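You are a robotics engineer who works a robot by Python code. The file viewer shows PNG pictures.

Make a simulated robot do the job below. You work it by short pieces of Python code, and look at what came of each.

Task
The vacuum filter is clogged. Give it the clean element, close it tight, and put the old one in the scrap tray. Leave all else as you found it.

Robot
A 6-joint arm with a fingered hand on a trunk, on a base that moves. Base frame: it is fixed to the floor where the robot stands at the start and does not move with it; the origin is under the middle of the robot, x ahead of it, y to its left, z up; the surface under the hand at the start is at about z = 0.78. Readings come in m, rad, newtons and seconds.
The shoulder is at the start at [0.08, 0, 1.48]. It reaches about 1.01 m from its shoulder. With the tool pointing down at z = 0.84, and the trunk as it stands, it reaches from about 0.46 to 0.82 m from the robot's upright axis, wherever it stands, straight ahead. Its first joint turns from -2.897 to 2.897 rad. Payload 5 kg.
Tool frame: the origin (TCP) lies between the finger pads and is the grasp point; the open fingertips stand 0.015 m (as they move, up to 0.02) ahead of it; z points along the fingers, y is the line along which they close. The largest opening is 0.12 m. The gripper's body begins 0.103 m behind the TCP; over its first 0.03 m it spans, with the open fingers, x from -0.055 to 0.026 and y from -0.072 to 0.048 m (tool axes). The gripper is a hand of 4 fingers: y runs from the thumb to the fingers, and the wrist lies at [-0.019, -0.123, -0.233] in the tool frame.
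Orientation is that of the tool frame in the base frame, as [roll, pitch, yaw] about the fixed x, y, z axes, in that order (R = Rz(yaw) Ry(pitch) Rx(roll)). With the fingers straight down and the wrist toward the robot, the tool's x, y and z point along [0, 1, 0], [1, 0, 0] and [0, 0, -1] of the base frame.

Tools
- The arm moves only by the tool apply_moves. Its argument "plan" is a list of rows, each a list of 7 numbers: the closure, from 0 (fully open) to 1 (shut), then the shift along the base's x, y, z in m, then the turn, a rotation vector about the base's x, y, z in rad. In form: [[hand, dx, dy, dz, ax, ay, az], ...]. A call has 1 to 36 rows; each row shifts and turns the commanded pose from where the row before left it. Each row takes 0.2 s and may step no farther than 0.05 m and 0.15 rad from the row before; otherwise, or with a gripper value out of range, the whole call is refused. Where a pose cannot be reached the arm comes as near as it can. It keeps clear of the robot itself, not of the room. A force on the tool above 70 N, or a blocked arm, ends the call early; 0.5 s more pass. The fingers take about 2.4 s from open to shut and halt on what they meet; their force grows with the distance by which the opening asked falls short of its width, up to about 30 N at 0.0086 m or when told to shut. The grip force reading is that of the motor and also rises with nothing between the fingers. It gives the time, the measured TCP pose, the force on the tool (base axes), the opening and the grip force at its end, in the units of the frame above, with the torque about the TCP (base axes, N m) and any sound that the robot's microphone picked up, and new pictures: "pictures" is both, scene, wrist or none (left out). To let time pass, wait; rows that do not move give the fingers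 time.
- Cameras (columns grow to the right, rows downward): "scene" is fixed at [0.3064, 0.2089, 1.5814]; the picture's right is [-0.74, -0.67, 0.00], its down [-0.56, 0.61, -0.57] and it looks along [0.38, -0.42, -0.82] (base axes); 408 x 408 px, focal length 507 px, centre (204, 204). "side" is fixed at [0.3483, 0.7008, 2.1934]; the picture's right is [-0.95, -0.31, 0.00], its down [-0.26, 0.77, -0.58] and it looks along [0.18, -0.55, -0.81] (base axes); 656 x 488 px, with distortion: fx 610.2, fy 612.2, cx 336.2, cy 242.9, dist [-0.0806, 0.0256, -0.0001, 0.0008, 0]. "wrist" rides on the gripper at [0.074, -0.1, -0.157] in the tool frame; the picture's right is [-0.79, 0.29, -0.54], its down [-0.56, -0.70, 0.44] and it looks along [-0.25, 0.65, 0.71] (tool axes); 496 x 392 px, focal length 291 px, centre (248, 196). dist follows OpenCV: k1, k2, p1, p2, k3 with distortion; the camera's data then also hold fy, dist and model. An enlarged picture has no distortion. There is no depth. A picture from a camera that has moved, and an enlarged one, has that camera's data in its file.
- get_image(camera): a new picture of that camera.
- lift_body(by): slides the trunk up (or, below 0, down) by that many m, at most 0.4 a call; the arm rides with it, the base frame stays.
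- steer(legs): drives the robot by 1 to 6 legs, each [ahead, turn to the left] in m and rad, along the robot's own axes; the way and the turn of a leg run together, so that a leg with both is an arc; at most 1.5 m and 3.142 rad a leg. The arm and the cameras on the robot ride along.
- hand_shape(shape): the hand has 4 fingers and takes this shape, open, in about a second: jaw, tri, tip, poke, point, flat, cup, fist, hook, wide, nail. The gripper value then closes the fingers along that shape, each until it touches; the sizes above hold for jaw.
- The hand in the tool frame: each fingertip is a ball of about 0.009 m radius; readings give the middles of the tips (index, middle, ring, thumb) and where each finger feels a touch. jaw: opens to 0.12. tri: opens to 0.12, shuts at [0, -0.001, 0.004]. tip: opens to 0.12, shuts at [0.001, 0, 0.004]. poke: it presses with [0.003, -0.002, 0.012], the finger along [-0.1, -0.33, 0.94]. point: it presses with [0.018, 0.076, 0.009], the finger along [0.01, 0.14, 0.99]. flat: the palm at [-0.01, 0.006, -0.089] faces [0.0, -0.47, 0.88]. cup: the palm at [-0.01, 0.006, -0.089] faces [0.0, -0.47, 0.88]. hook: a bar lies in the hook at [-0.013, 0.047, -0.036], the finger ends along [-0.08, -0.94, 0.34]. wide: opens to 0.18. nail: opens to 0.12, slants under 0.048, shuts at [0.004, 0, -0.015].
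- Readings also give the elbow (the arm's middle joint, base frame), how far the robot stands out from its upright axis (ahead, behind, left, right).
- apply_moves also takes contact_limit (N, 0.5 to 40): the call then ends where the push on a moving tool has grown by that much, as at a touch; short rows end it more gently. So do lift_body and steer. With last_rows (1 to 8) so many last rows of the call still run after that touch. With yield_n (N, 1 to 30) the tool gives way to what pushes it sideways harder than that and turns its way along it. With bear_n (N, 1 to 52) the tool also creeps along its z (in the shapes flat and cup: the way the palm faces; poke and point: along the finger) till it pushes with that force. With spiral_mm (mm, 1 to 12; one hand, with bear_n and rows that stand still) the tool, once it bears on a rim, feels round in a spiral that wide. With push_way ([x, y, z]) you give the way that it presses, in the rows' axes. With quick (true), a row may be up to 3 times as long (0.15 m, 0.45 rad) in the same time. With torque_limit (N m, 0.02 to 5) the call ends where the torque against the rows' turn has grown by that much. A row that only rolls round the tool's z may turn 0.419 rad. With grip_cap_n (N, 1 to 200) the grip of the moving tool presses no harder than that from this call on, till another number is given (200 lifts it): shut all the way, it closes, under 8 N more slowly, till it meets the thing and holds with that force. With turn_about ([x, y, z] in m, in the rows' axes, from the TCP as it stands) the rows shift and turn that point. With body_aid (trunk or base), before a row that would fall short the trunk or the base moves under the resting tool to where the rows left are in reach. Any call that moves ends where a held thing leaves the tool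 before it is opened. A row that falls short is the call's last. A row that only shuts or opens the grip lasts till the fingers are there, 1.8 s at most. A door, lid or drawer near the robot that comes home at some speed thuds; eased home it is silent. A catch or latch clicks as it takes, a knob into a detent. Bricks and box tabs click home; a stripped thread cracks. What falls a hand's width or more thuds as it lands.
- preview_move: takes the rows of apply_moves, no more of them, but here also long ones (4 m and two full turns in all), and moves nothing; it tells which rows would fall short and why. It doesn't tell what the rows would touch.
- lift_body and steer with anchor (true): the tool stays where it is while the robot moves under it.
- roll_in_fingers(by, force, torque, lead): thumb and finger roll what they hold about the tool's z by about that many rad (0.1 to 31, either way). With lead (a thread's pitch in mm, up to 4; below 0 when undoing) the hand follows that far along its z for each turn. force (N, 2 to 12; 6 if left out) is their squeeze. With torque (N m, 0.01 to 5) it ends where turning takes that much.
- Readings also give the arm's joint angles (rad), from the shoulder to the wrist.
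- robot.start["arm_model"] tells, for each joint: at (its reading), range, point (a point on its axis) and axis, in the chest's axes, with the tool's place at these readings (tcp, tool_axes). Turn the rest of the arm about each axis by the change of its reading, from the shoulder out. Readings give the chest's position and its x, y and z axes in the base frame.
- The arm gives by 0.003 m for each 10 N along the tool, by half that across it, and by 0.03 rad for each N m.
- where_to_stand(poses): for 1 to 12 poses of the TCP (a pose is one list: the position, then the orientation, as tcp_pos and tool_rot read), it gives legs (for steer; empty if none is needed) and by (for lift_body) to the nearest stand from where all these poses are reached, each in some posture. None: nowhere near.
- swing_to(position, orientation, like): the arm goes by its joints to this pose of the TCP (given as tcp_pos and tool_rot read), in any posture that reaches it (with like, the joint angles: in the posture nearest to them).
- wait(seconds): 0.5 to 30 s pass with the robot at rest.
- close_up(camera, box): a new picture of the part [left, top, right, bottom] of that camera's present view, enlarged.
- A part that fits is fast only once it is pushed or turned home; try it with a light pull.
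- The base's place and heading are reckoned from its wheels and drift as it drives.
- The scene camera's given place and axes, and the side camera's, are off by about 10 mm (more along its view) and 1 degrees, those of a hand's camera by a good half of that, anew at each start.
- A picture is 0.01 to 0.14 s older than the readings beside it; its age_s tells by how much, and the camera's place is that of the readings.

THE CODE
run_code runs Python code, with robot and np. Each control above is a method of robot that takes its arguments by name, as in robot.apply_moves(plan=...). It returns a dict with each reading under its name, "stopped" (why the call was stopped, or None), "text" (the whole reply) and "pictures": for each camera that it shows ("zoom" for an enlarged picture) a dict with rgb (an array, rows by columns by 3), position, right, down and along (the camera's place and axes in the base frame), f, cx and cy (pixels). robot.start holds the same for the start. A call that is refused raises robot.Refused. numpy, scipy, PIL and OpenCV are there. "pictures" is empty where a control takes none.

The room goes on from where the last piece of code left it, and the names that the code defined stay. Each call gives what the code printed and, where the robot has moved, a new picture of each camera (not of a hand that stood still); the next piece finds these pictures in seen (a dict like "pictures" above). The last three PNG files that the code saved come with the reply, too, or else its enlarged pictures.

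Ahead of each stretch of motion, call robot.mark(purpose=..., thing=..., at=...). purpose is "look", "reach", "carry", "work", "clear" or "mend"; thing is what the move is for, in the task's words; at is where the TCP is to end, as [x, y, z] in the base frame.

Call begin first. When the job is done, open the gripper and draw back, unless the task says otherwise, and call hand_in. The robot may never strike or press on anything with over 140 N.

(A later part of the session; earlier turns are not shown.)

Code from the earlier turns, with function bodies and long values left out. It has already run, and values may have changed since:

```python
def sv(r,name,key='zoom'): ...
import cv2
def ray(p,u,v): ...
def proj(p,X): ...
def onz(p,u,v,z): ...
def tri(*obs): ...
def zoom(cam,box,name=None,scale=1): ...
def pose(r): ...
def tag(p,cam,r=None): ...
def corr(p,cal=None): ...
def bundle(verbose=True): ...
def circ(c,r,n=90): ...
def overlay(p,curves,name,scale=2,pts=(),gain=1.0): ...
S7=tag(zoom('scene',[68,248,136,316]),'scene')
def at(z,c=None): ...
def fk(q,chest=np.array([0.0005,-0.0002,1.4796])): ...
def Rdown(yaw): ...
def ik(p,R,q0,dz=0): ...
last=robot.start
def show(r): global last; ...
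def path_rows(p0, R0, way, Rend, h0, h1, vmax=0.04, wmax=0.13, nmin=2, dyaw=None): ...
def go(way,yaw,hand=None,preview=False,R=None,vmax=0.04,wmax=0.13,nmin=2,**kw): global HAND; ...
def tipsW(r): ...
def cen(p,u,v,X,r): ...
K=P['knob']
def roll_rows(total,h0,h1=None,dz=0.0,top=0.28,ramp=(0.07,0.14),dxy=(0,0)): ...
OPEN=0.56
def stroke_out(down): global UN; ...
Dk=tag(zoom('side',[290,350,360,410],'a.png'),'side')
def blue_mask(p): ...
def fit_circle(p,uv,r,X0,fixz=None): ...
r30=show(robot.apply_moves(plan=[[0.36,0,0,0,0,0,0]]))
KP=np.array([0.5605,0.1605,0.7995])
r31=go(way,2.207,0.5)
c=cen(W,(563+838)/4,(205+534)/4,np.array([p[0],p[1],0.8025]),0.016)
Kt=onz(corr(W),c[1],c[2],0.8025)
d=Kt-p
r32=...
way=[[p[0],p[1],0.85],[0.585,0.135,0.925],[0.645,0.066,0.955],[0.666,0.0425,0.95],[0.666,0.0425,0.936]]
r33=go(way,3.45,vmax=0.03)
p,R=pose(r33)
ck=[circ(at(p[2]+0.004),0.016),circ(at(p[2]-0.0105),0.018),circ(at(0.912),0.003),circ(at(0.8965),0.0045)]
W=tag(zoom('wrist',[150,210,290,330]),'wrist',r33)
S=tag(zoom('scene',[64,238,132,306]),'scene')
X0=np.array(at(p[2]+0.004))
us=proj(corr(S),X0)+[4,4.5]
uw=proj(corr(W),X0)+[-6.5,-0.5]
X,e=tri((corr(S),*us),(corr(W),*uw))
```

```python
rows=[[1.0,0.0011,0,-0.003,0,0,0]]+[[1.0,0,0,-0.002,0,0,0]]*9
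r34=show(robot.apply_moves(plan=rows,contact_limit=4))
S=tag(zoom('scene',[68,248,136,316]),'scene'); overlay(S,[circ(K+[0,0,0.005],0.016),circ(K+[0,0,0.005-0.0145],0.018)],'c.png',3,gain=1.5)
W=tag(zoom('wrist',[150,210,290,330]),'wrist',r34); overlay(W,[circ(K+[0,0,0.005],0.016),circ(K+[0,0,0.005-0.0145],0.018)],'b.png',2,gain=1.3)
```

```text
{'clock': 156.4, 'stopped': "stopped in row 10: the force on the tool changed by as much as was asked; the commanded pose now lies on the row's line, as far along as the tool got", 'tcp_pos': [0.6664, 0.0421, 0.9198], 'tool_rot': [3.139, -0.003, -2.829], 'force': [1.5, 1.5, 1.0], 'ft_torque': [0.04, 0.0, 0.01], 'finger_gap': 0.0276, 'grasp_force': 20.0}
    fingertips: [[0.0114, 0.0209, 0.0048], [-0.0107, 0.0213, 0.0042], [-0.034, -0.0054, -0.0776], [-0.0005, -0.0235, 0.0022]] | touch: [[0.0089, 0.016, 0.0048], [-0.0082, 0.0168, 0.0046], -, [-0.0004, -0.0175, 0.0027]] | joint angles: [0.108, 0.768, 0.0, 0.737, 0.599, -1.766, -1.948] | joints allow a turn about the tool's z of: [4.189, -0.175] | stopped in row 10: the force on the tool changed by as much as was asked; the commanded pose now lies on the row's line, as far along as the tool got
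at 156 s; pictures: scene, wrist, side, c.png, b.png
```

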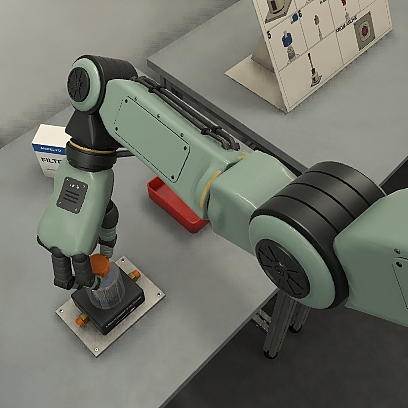

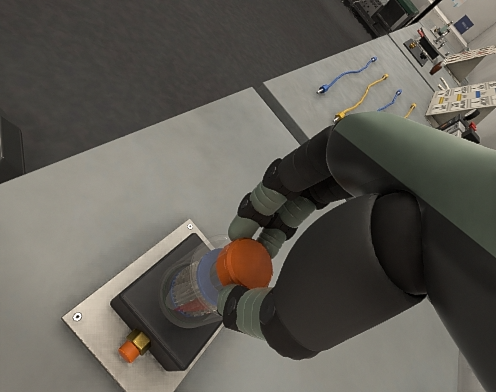

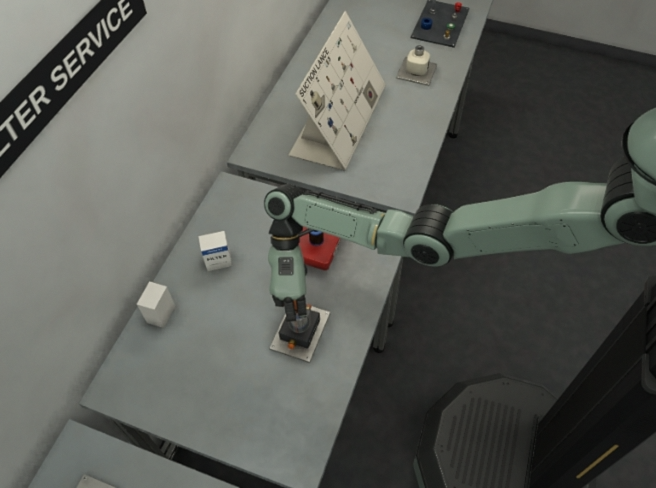

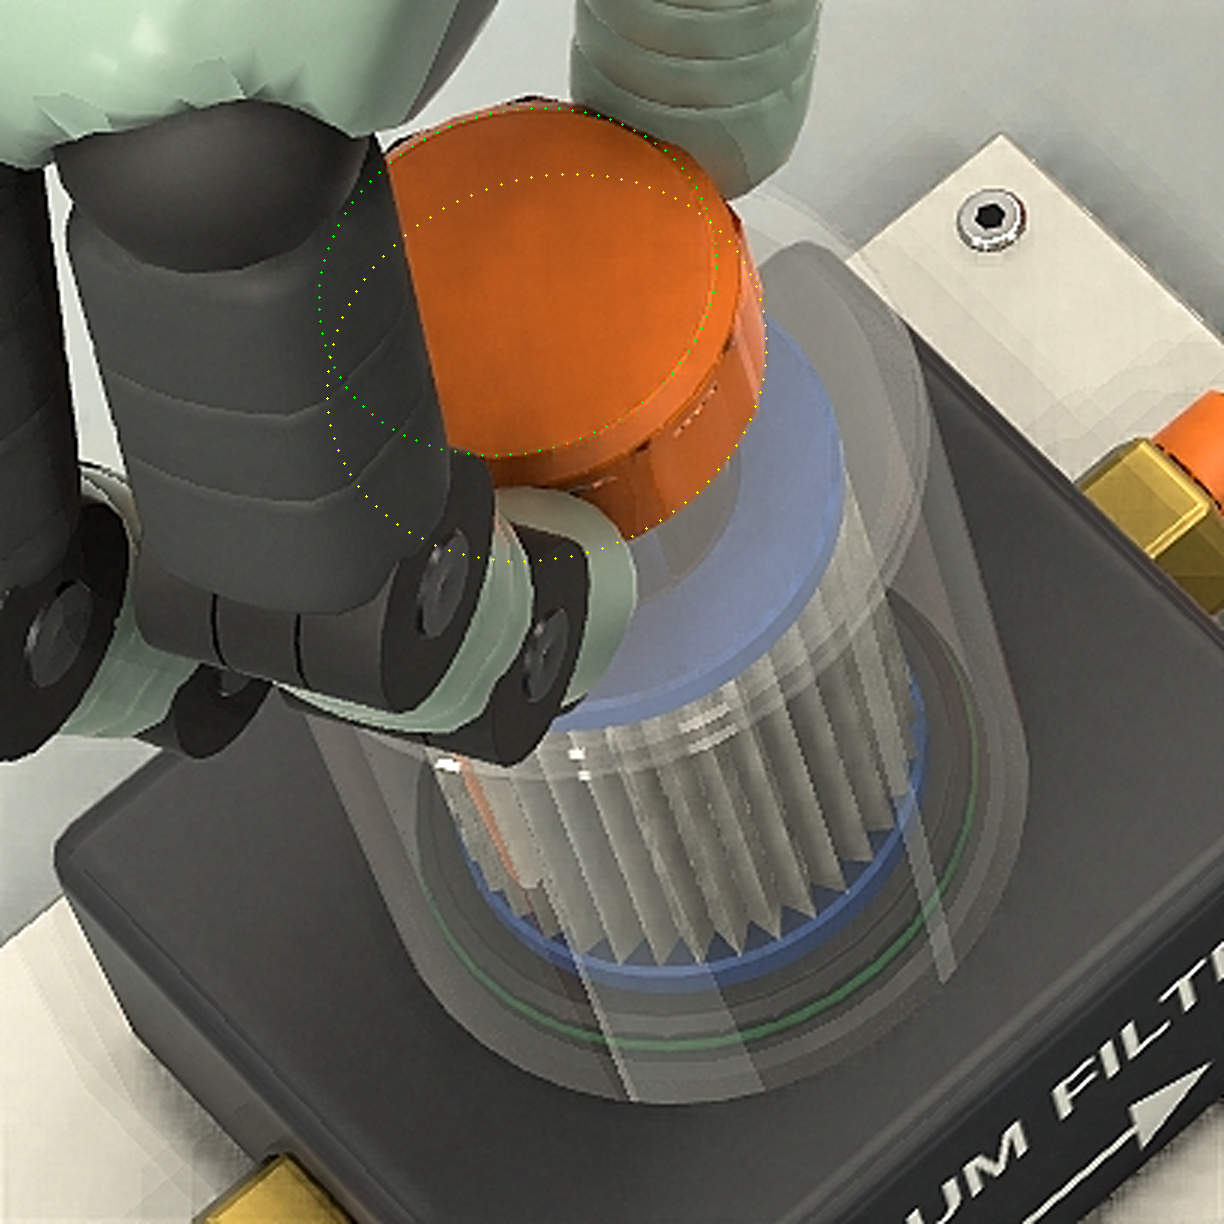

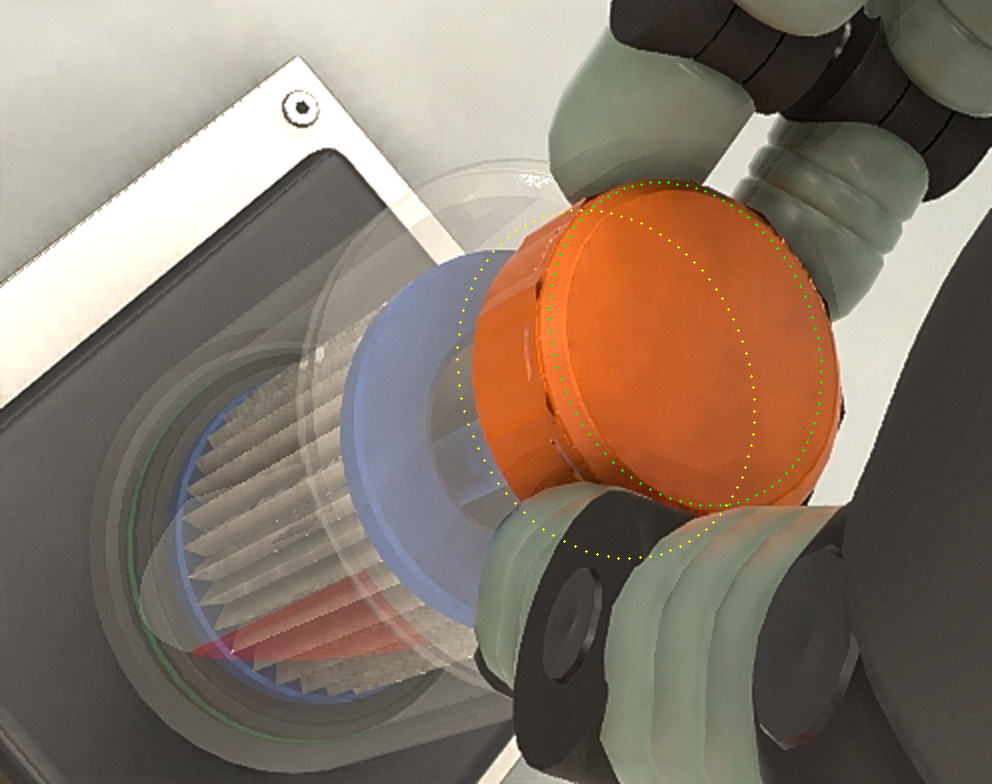

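```python
robot.mark(purpose='work',thing='screw the knob nut down',at=[0.666,0.0425,0.915])
def in_rows(total,push=0.0012,top=0.3):
    rows=roll_rows(-total,1.0,top=top,dz=-0.0004)
    rows[0][3]=-push/2; rows[1][3]=-push/2
    return rows
r35=show(robot.apply_moves(plan=in_rows(3.85,0.0015,0.25)+[[1.0,0,0,0,0,0,0]]*2,torque_limit=0.25))
IN=3.85
W=tag(zoom('wrist',[150,210,290,330]),'wrist',r35); overlay(W,[circ(K+[0,0,0.0043],0.016),circ(K+[0,0,0.0043-0.0145],0.018)],'b.png',2,gain=1.3)
```

```text
{'clock': 160.6, 'stopped': None, 'tcp_pos': [0.6669, 0.0433, 0.9196], 'tool_rot': [-3.141, 0.0, -0.4], 'force': [3.3, 2.9, 4.4], 'ft_torque': [0.02, 0.0, 0.04], 'finger_gap': 0.0261, 'grasp_force': 20.0}
    mean force: [2.73, 2.06, 3.6] | fingertips: [[0.0118, 0.021, 0.0034], [-0.0123, 0.0219, 0.004], [-0.034, -0.0054, -0.0776], [0.0009, -0.025, 0.0033]] | touch: [[0.009, 0.0146, 0.004], [-0.0083, 0.0149, 0.0043], -, [0.0009, -0.0171, 0.0033]] | joint angles: [-0.258, 0.726, 0.0, 0.815, -0.531, -1.923, 2.142] | joints allow a turn about the tool's z of: [0.349, -4.014]
at 161 s; pictures: scene, wrist, side, b.png
```

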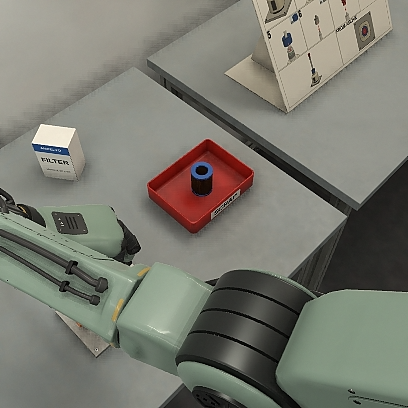

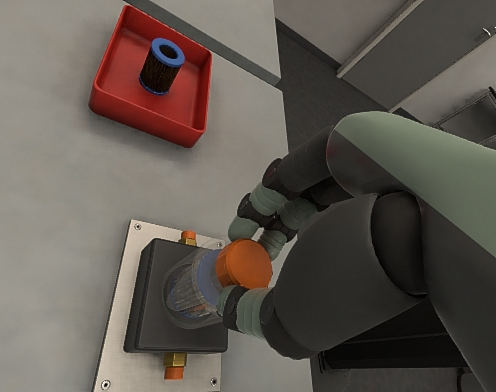

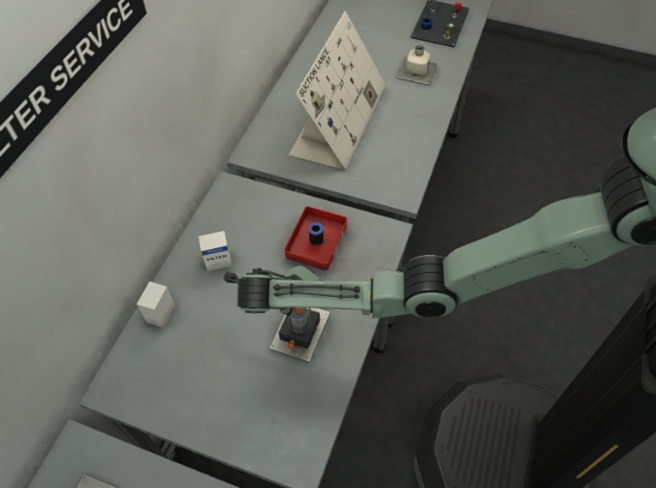

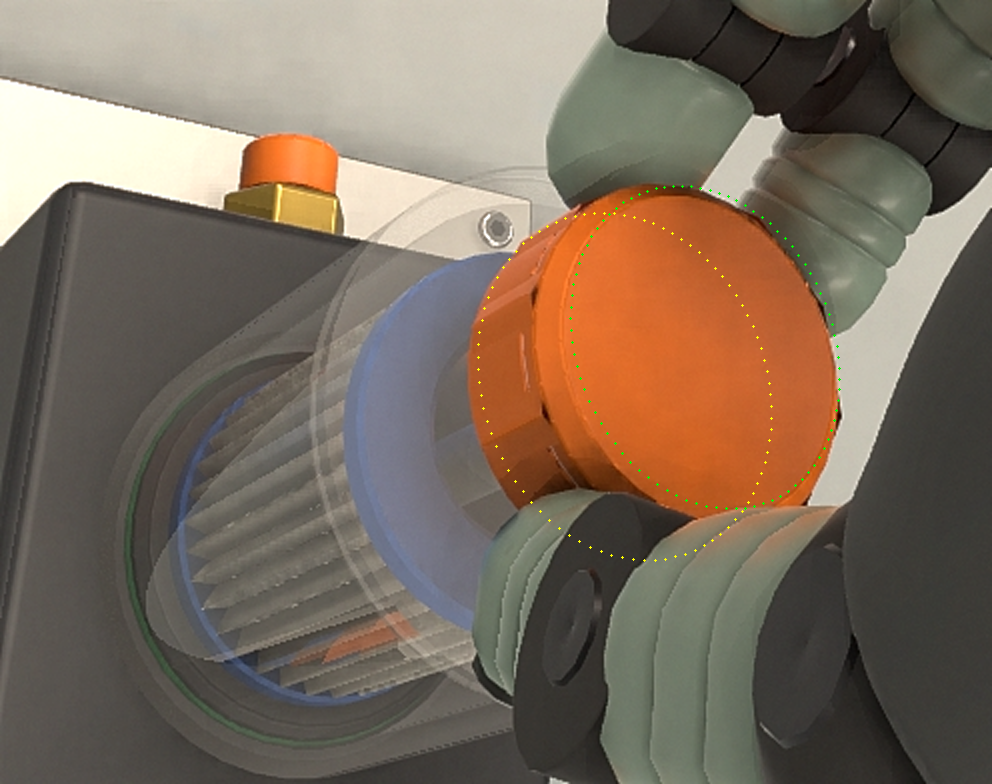

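```python
def regrip(up=0.0009,dxy=(0,0),ang=3.85,**kw):
    back=[[OPEN,0,0,0,0,0,0]]+roll_rows(ang,OPEN,dz=up,top=0.4,ramp=(0.1,0.14),dxy=dxy)+[[1.0,0,0,0,0,0,0]]
    return show(robot.apply_moves(plan=back,**kw))
def knob_h(name=None):
    # height of the knob from its outline in the scene picture
    S=tag(zoom('scene',[68,248,136,316]),'scene'); a=S['rgb'].astype(float)
    m=((a[...,0]>1.7*a[...,1])&(a[...,0]>90)).astype(np.uint8); m[:,290:]=0; m[230:]=0
    m=cv2.morphologyEx(m,cv2.MORPH_CLOSE,np.ones((5,5),np.uint8))
    a0=S7['rgb'].astype(float); m0=((a0[...,0]>1.6*a0[...,1])&(a0[...,0]>90)).astype(np.uint8); m0[:,290:]=0; m0[230:]=0
    cols=range(215,240)
    d=np.mean([np.nonzero(m0[:,c+2])[0].max()-np.nonzero(m[:,c])[0].max() for c in cols])
    q=corr(S); k=(proj(q,K)-proj(q,K+[0,0,0.001]))
    if name: overlay(S,[circ(K,0.016),circ(K-[0,0,0.0145],0.018)],name,2,gain=1.4)
    return round(d/k[1],2)
regrip(dxy=(0.0005,0.0004))
print('height over tight, mm',knob_h('a.png'))
r36=show(robot.apply_moves(plan=in_rows(3.85)+[[1.0,0,0,0,0,0,0]]*2,torque_limit=0.25)); IN+=3.85
regrip()
print('height over tight, mm',knob_h('b.png'))
```

```text
{'clock': 168.0, 'stopped': None, 'tcp_pos': [0.6666, 0.0417, 0.9195], 'tool_rot': [-3.141, -0.002, -2.832], 'force': [0.2, 0.0, 0.7], 'ft_torque': [0.01, -0.03, 0.06], 'finger_gap': 0.0289, 'grasp_force': 12.2}
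    fingertips: [[0.011, 0.0226, 0.0048], [-0.011, 0.0234, 0.0055], [-0.0335, -0.0089, -0.0664], [0.001, -0.0258, 0.0039]] | touch: [[0.0079, 0.0158, 0.0044], [-0.0075, 0.0163, 0.0052], -, [0.0004, -0.0181, 0.0047]] | joint angles: [0.106, 0.77, 0.0, 0.731, 0.593, -1.759, -1.95] | joints allow a turn about the tool's z of: [4.189, -0.175]
height over tight, mm 4.48
{'clock': 172.1, 'stopped': None, 'tcp_pos': [0.6666, 0.044, 0.9181], 'tool_rot': [3.136, -0.004, -0.398], 'force': [0.3, 2.6, -0.1], 'ft_torque': [0.01, 0.02, 0.05], 'finger_gap': 0.0267, 'grasp_force': 19.7}
    mean force: [-0.54, 3.55, 0.39] | fingertips: [[0.0119, 0.022, 0.004], [-0.011, 0.0223, 0.0047], [-0.034, -0.0058, -0.0776], [-0.0009, -0.0234, 0.0035]] | touch: [[0.0086, 0.0167, 0.004], [-0.0093, 0.0158, 0.0056], -, [-0.0001, -0.018, 0.0029]] | joint angles: [-0.262, 0.73, 0.0, 0.805, -0.536, -1.916, 2.147] | joints allow a turn about the tool's z of: [0.349, -4.014]
{'clock': 178.6, 'stopped': None, 'tcp_pos': [0.6651, 0.0449, 0.9181], 'tool_rot': [-3.139, 0.0, -2.83], 'force': [0.5, 0.0, -0.1], 'ft_torque': [0.03, -0.01, 0.05], 'finger_gap': 0.0296, 'grasp_force': 14.4}
    fingertips: [[0.0121, 0.023, 0.0049], [-0.0118, 0.021, 0.0051], [-0.0327, -0.0093, -0.0651], [-0.0001, -0.0266, 0.0037]] | touch: [[0.0084, 0.0147, 0.0054], [-0.0091, 0.0148, 0.005], -, [-0.0019, -0.019, 0.0034]] | joint angles: [0.103, 0.763, 0.0, 0.745, 0.592, -1.761, -1.946] | joints allow a turn about the tool's z of: [4.189, -0.175]
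height over tight, mm 3.54
at 179 s; pictures: scene, wrist, side, a.png, b.png
```

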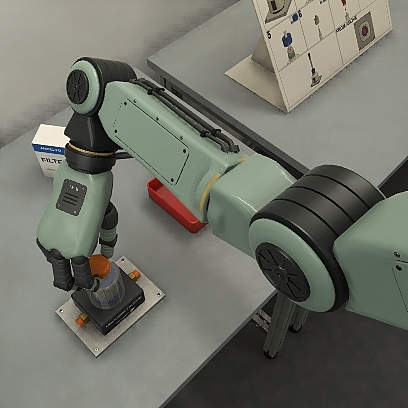

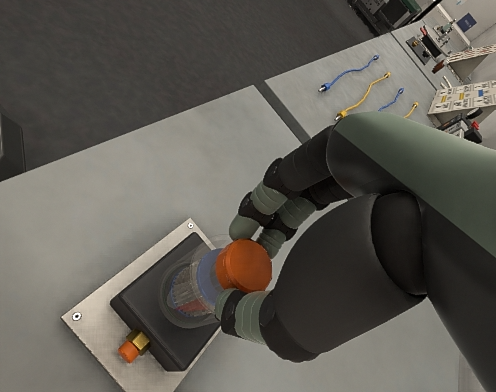

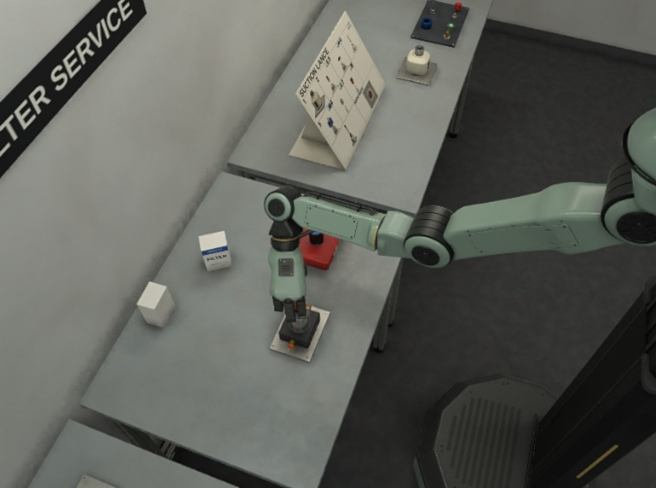

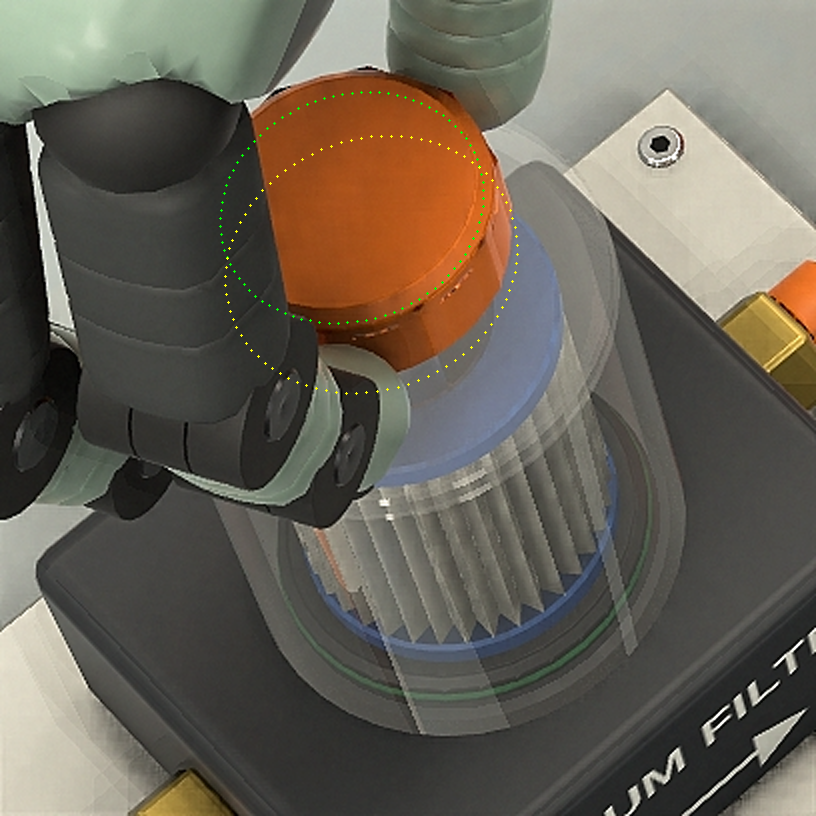

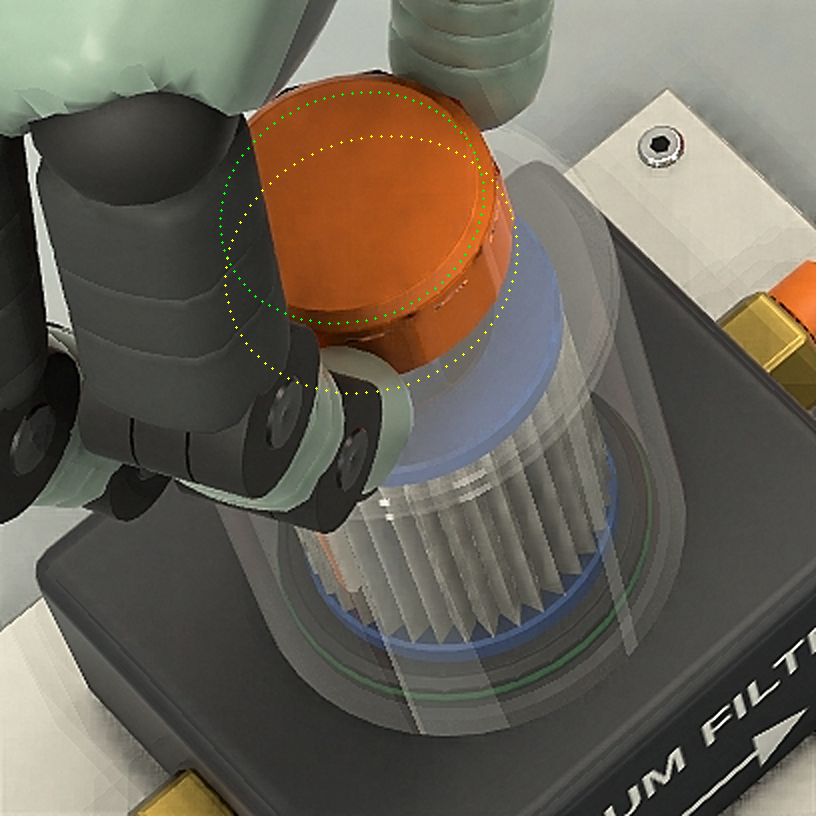

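```python
for i in range(4):
    r=show(robot.apply_moves(plan=in_rows(3.85),torque_limit=0.25))
    if r['stopped']: break
    IN+=3.85
    regrip(up=0.001,**({'grip_cap_n':200} if i==3 else {}))
    h=knob_h('b.png'); print('turned',IN,'height over tight, mm',h)
    if h<0.9: break
```

```text
{'clock': 182.6, 'stopped': None, 'tcp_pos': [0.6663, 0.043, 0.9179], 'tool_rot': [3.14, 0.0, -0.401], 'force': [-0.4, 1.0, 2.1], 'ft_torque': [0.03, -0.03, 0.03], 'finger_gap': 0.026, 'grasp_force': 19.6}
    fingertips: [[0.0112, 0.021, 0.004], [-0.0109, 0.0207, 0.0049], [-0.0324, -0.0049, -0.0779], [-0.0004, -0.0252, 0.0022]] | touch: [[0.0086, 0.0172, 0.004], [-0.0081, 0.0164, 0.0054], -, [0.0006, -0.0178, 0.0026]] | joint angles: [-0.26, 0.731, 0.0, 0.798, -0.531, -1.916, 2.149] | joints allow a turn about the tool's z of: [0.349, -4.014]
{'clock': 189.3, 'stopped': None, 'tcp_pos': [0.6664, 0.0435, 0.9177], 'tool_rot': [3.135, 0.004, -2.833], 'force': [-0.6, 0.9, 0.2], 'ft_torque': [0.03, 0.04, 0.05], 'finger_gap': 0.0285, 'grasp_force': 14.3}
    fingertips: [[0.0117, 0.0219, 0.0043], [-0.0109, 0.0207, 0.0049], [-0.0332, -0.0081, -0.0683], [-0.0007, -0.0262, 0.0031]] | touch: [[0.0073, 0.0156, 0.0052], [-0.0078, 0.0152, 0.0047], -, [-0.0006, -0.0177, 0.003]] | joint angles: [0.106, 0.766, 0.0, 0.733, 0.6, -1.758, -1.955] | joints allow a turn about the tool's z of: [4.189, -0.175]
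turned 11.55 height over tight, mm 2.55
{'clock': 193.2, 'stopped': None, 'tcp_pos': [0.6669, 0.0429, 0.9166], 'tool_rot': [3.139, -0.005, -0.401], 'force': [1.0, -0.5, 3.0], 'ft_torque': [-0.03, 0.02, 0.01], 'finger_gap': 0.0262, 'grasp_force': 20.5}
    fingertips: [[0.012, 0.0212, 0.0034], [-0.012, 0.02, 0.0046], [-0.0333, -0.0041, -0.0781], [-0.001, -0.0254, 0.0026]] | touch: [[0.0078, 0.0149, 0.0039], [-0.0089, 0.0149, 0.0054], -, [0.0, -0.0182, 0.003]] | joint angles: [-0.26, 0.726, 0.0, 0.808, -0.532, -1.915, 2.149] | joints allow a turn about the tool's z of: [0.349, -4.014]
{'clock': 200.2, 'stopped': None, 'tcp_pos': [0.6665, 0.0434, 0.9169], 'tool_rot': [3.138, -0.002, -2.832], 'force': [-1.5, 1.7, -0.6], 'ft_torque': [0.03, -0.01, -0.02], 'finger_gap': 0.0277, 'grasp_force': 20.3}
    fingertips: [[0.0116, 0.0203, 0.0049], [-0.0107, 0.0204, 0.0041], [-0.0327, -0.0083, -0.0716], [0.001, -0.0255, 0.0027]] | touch: [[0.0079, 0.0153, 0.0042], [-0.0069, 0.0159, 0.0043], -, [-0.0008, -0.0184, 0.0034]] | joint angles: [0.106, 0.768, 0.0, 0.728, 0.597, -1.758, -1.951] | joints allow a turn about the tool's z of: [4.189, -0.175]
turned 15.4 height over tight, mm 1.68
{'clock': 204.1, 'stopped': None, 'tcp_pos': [0.6668, 0.0424, 0.9163], 'tool_rot': [3.137, -0.001, -0.397], 'force': [3.9, -0.6, 3.2], 'ft_torque': [-0.03, 0.01, 0.02], 'finger_gap': 0.0264, 'grasp_force': 20.0}
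    fingertips: [[0.0104, 0.0201, 0.0047], [-0.0111, 0.0211, 0.0047], [-0.0328, -0.0049, -0.0787], [0.0005, -0.0248, 0.0032]] | touch: [[0.0092, 0.015, 0.0052], [-0.0092, 0.0147, 0.0051], -, [-0.0002, -0.0193, 0.0031]] | joint angles: [-0.262, 0.728, 0.0, 0.803, -0.536, -1.915, 2.147] | joints allow a turn about the tool's z of: [0.349, -4.014]
{'clock': 211.7, 'stopped': None, 'tcp_pos': [0.6671, 0.0428, 0.9167], 'tool_rot': [-3.141, 0.006, -2.825], 'force': [0.5, 1.7, -0.2], 'ft_torque': [0.04, -0.01, 0.04], 'finger_gap': 0.0268, 'grasp_force': 14.1}
    fingertips: [[0.0111, 0.0211, 0.0057], [-0.0111, 0.0211, 0.0047], [-0.033, -0.008, -0.0674], [-0.0001, -0.0263, 0.0043]] | touch: [[0.0085, 0.0145, 0.0039], [-0.0082, 0.016, 0.0057], -, [-0.0003, -0.0179, 0.0031]] | joint angles: [0.105, 0.764, 0.0, 0.735, 0.593, -1.758, -1.958] | joints allow a turn about the tool's z of: [4.189, -0.175]
turned 19.25 height over tight, mm 0.77
at 212 s; pictures: scene, wrist, side, b.png
```

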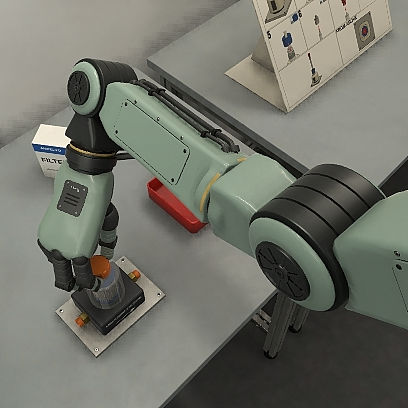

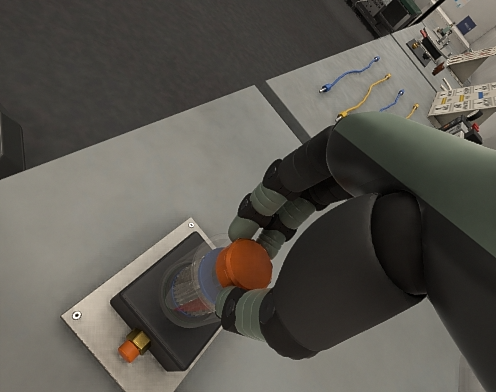

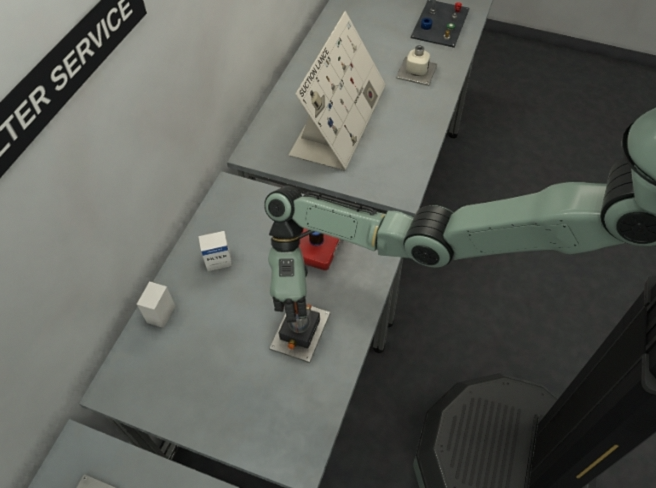

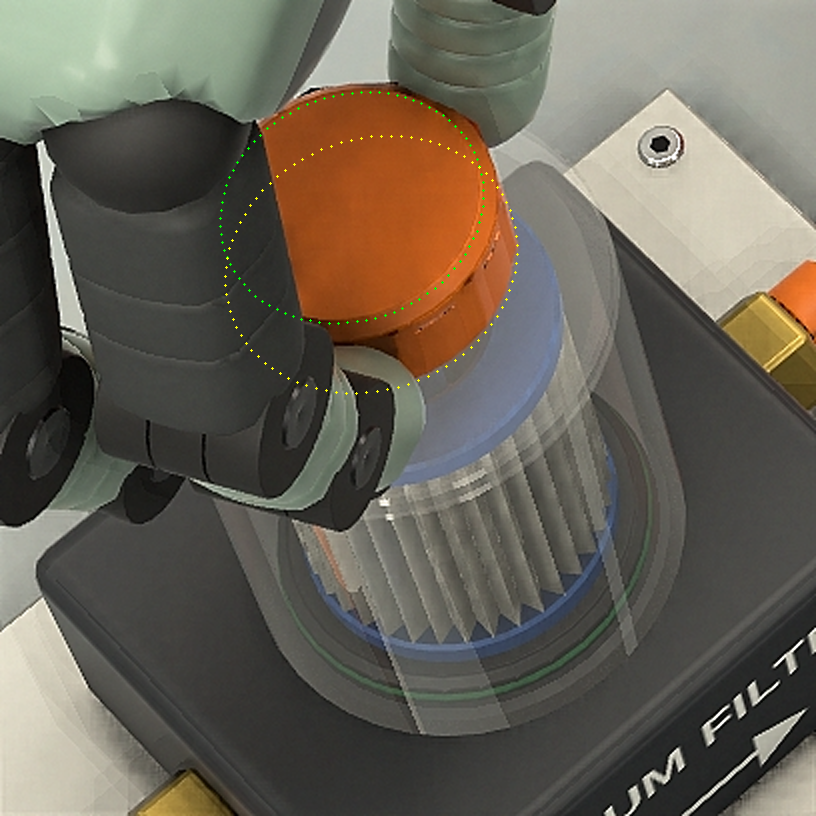

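```python
A=[0.07,0.14,0.2,0.25,0.25,0.25,0.25,0.25,0.22,0.18,0.15]+[0.12]*13
rows=[[1.0,0,0,0,0,0,-a] for a in A]; rows[0][3]=-0.0005; rows[1][3]=-0.0005
print(sum(A))
r40=show(robot.apply_moves(plan=rows,torque_limit=0.25,grip_cap_n=200))
W40=tag(zoom('wrist',[150,210,290,330]),'wrist',r40); overlay(W40,[circ(K,0.016),circ(K-[0,0,0.0145],0.018)],'b.png',2,gain=1.3)
```

```text
3.77
{'clock': 217.0, 'stopped': None, 'tcp_pos': [0.6671, 0.0434, 0.9155], 'tool_rot': [3.14, 0.0, -0.318], 'force': [1.0, 0.1, -1.0], 'ft_torque': [-0.03, 0.02, 0.09], 'finger_gap': 0.0256, 'grasp_force': 21.1}
    fingertips: [[0.0114, 0.0198, 0.0044], [-0.0119, 0.0212, 0.0058], [-0.0342, -0.0051, -0.0783], [-0.0002, -0.0252, 0.0025]] | touch: [[0.0092, 0.0153, 0.0045], [-0.0076, 0.0143, 0.0051], -, [0.0, -0.0183, 0.0028]] | joint angles: [-0.267, 0.691, 0.0, 0.869, -0.56, -1.901, 2.061] | joints allow a turn about the tool's z of: [0.349, -4.014]
at 217 s; pictures: scene, wrist, side, b.png
```

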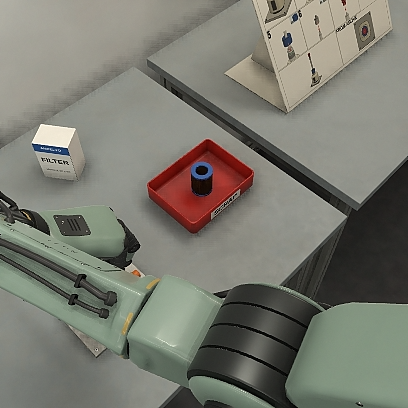

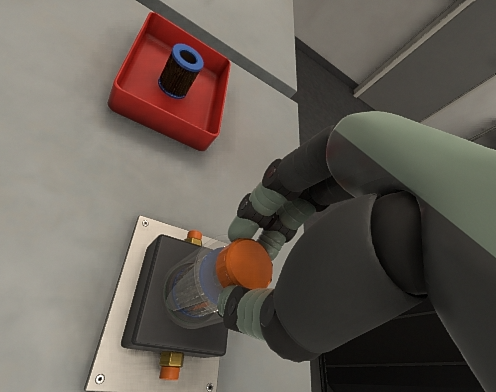

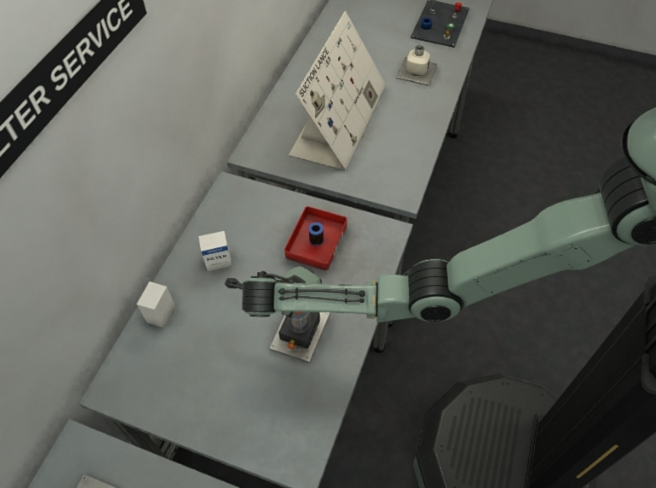

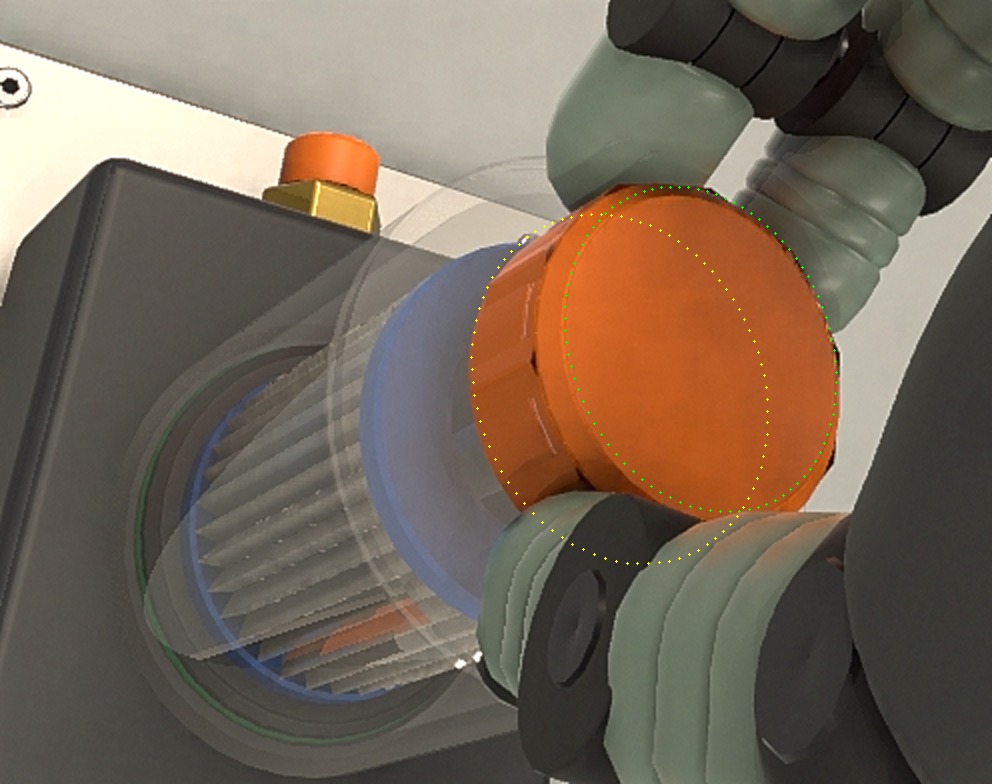

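```python
IN+=3.77
robot.mark(purpose='work',thing='tighten the knob nut',at=[0.666,0.043,0.9155])
regrip(up=0.0003,ang=2.51,grip_cap_n=200)
print('height over tight, mm',knob_h('a.png'))
W41=tag(zoom('wrist',[150,210,290,330]),'wrist',last); overlay(W41,[],'b.png',2,gain=1.3)
rows=[[1.0,0,0,0,0,0,-a] for a in [0.03,0.05]+[0.06]*28]
r42=show(robot.apply_moves(plan=rows,torque_limit=0.3))
W42=tag(zoom('wrist',[150,210,290,330]),'wrist',r42); overlay(W42,[],'c.png',2,gain=1.3)
```

```text
{'clock': 222.8, 'stopped': None, 'tcp_pos': [0.6673, 0.0432, 0.9153], 'tool_rot': [-3.139, -0.002, 2.196], 'force': [-0.3, 0.6, -0.1], 'ft_torque': [-0.01, 0.01, -0.02], 'finger_gap': 0.0296, 'grasp_force': 22.3}
    fingertips: [[0.0119, 0.0209, 0.0048], [-0.0111, 0.0217, 0.0035], [-0.0332, -0.0081, -0.0678], [-0.0002, -0.0252, 0.0025]] | touch: [[0.0078, 0.0154, 0.0049], [-0.0082, 0.0163, 0.0039], -, [-0.0006, -0.0184, 0.0031]] | joint angles: [0.089, 0.311, 0.0, 1.506, 0.421, -1.323, -0.714] | joints allow a turn about the tool's z of: [2.967, -1.571]
height over tight, mm -0.12
{'clock': 229.2, 'stopped': None, 'tcp_pos': [0.6678, 0.0429, 0.9153], 'tool_rot': [-3.141, 0.001, 0.432], 'force': [-0.3, 1.1, -0.6], 'ft_torque': [0.01, 0.0, 0.05], 'finger_gap': 0.024, 'grasp_force': 30.5}
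    fingertips: [[0.0116, 0.0201, 0.0046], [-0.0114, 0.0205, 0.0046], [-0.034, -0.005, -0.0782], [0.0013, -0.0249, 0.0031]] | touch: [[0.0092, 0.0161, 0.0045], [-0.0071, 0.0158, 0.0056], -, [-0.0003, -0.018, 0.003]] | joint angles: [-0.276, 0.407, 0.0, 1.358, -0.637, -1.634, 1.328] | joints allow a turn about the tool's z of: [1.047, -3.316]
at 229 s; pictures: scene, wrist, side, a.png, b.png, c.png
```

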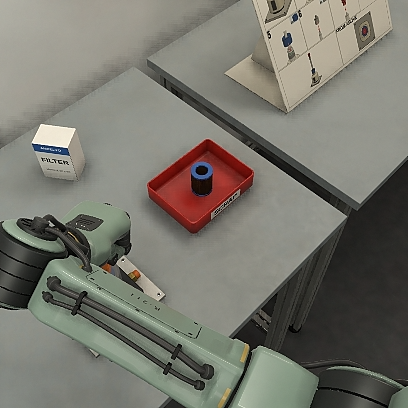

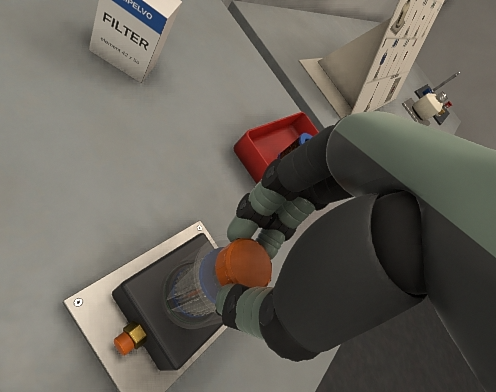

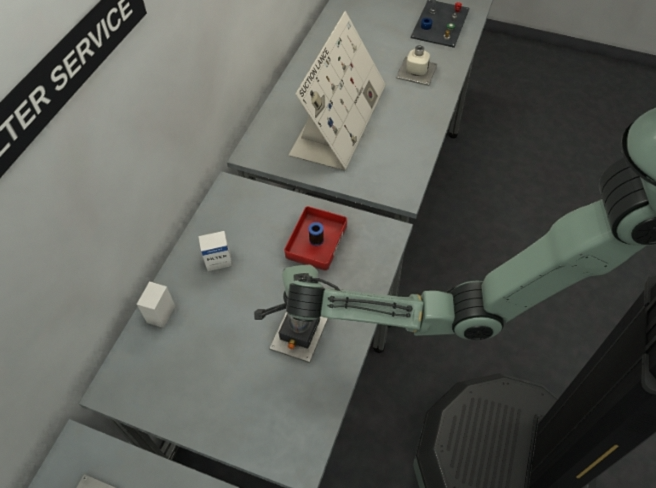

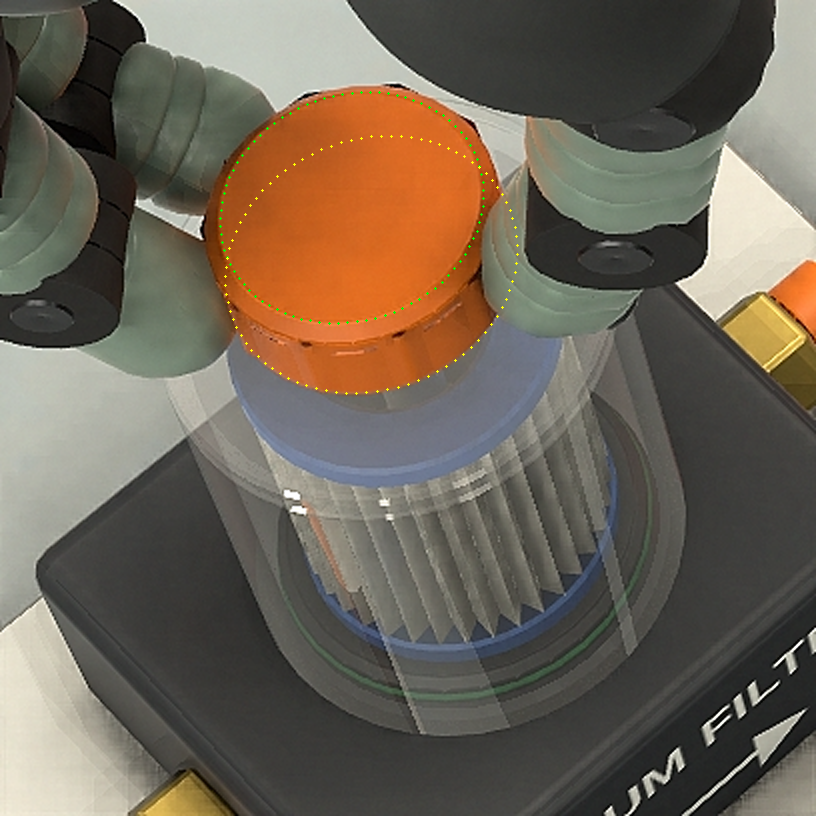

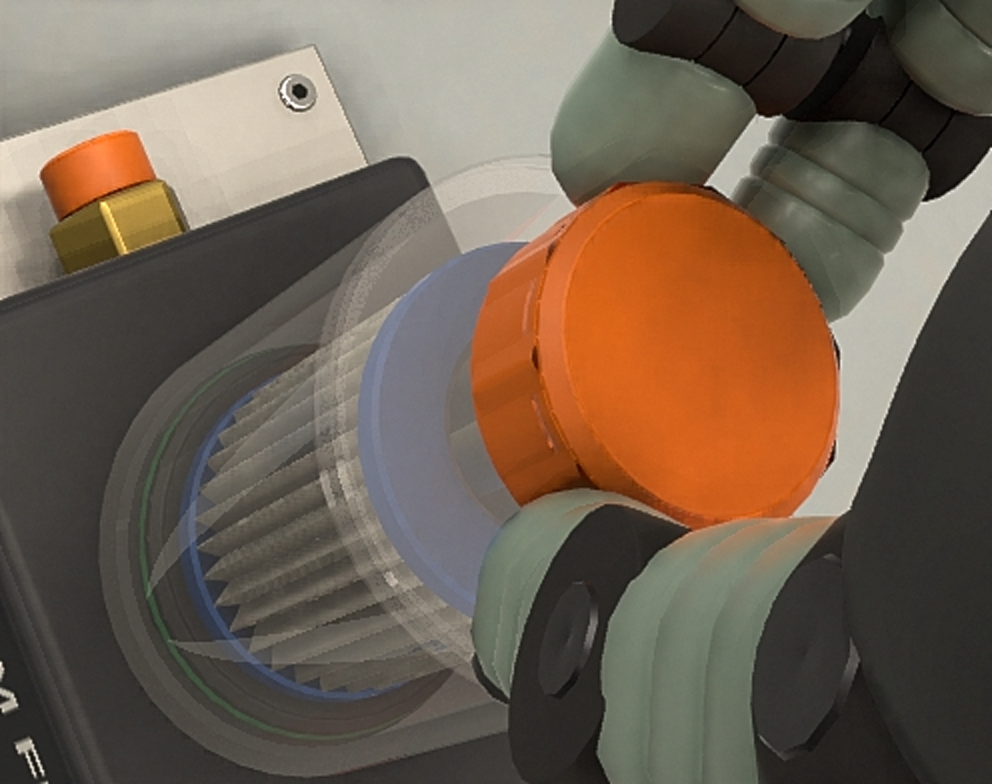

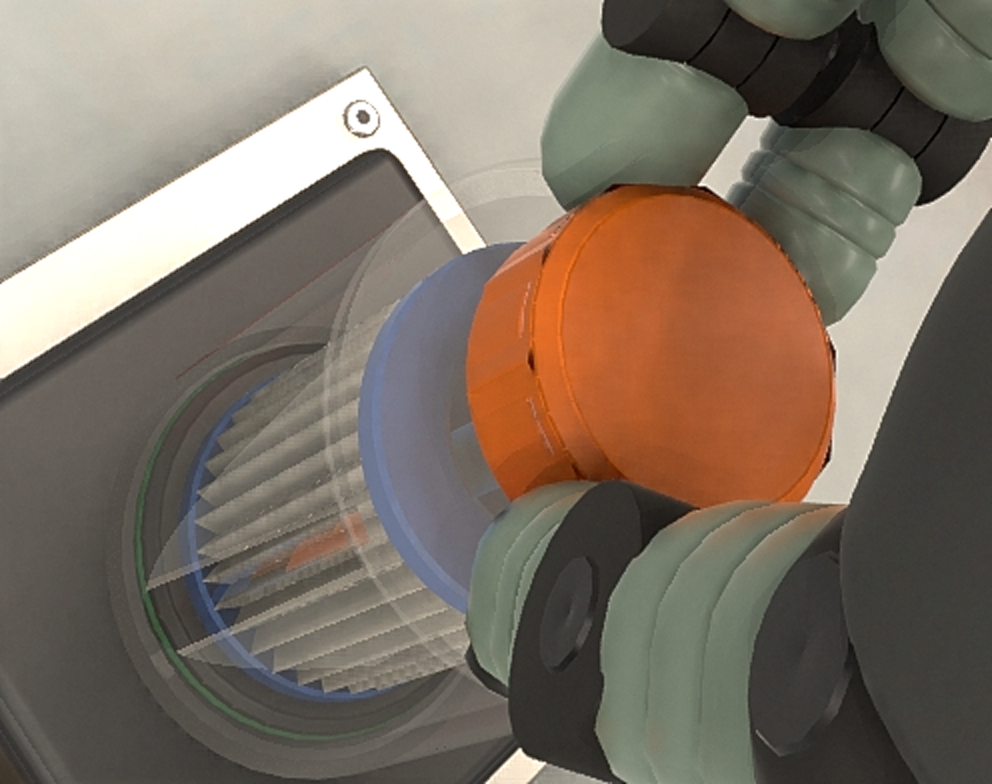

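```python
IN+=1.76
rows=[[1.0,0,0,0,0,0,-a] for a in [0.03]+[0.05]*17]
r43=show(robot.apply_moves(plan=rows,torque_limit=0.3))
print(r43['text'])
W43=tag(zoom('wrist',[150,210,290,330]),'wrist',r43); overlay(W43,[],'c.png',2,gain=1.3)
```

```text
{'clock': 233.2, 'stopped': None, 'tcp_pos': [0.6678, 0.0419, 0.9162], 'tool_rot': [3.141, -0.002, -0.447], 'force': [3.7, 0.3, 0.0], 'ft_torque': [0.0, 0.0, 0.11], 'finger_gap': 0.0236, 'grasp_force': 30.4}
    fingertips: [[0.0116, 0.0201, 0.0046], [-0.0114, 0.0205, 0.0046], [-0.034, -0.005, -0.0782], [-0.0003, -0.025, 0.0029]] | touch: [[0.009, 0.0145, 0.0058], [-0.0091, 0.0152, 0.0053], -, [-0.0013, -0.0178, 0.0032]] | joint angles: [-0.255, 0.754, 0.0, 0.752, -0.511, -1.913, 2.199] | joints allow a turn about the tool's z of: [0.175, -4.189]
clock: 233.2
tcp_pos: [0.6678, 0.0419, 0.9162]
tool_rot: [3.141, -0.002, -0.447]
force: [3.7, 0.3, 0.0]
ft_torque: [0.0, 0.0, 0.11]
finger_gap: 0.0236
grasp_force: 30.4
shape: tri
fingertips: [[0.0116, 0.0201, 0.0046], [-0.0114, 0.0205, 0.0046], [-0.034, -0.005, -0.0782], [-0.0003, -0.025, 0.0029]]
touch: [[0.009, 0.0145, 0.0058], [-0.0091, 0.0152, 0.0053], -, [-0.0013, -0.0178, 0.0032]]
joint angles: [-0.255, 0.754, 0.0, 0.752, -0.511, -1.913, 2.199]
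elbow: [0.3759, 0.0779, 1.2084]
joints allow a turn about the tool's z of: [0.175, -4.189]
trunk travel left (down, up): [-0.759, 0.081]
robot x, y, heading: [0.0003, -0.002, -0.0]
stands out: [0.804, 0.296, 0.338, 0.338]
chest position: [0.0006, 0.0008, 1.4795]
chest axes: [[1.0, 0.0001, -0.0004], [-0.0001, 1.0, -0.0002], [0.0004, 0.0002, 1.0]]
at 233 s; pictures: scene, wrist, side, c.png
```

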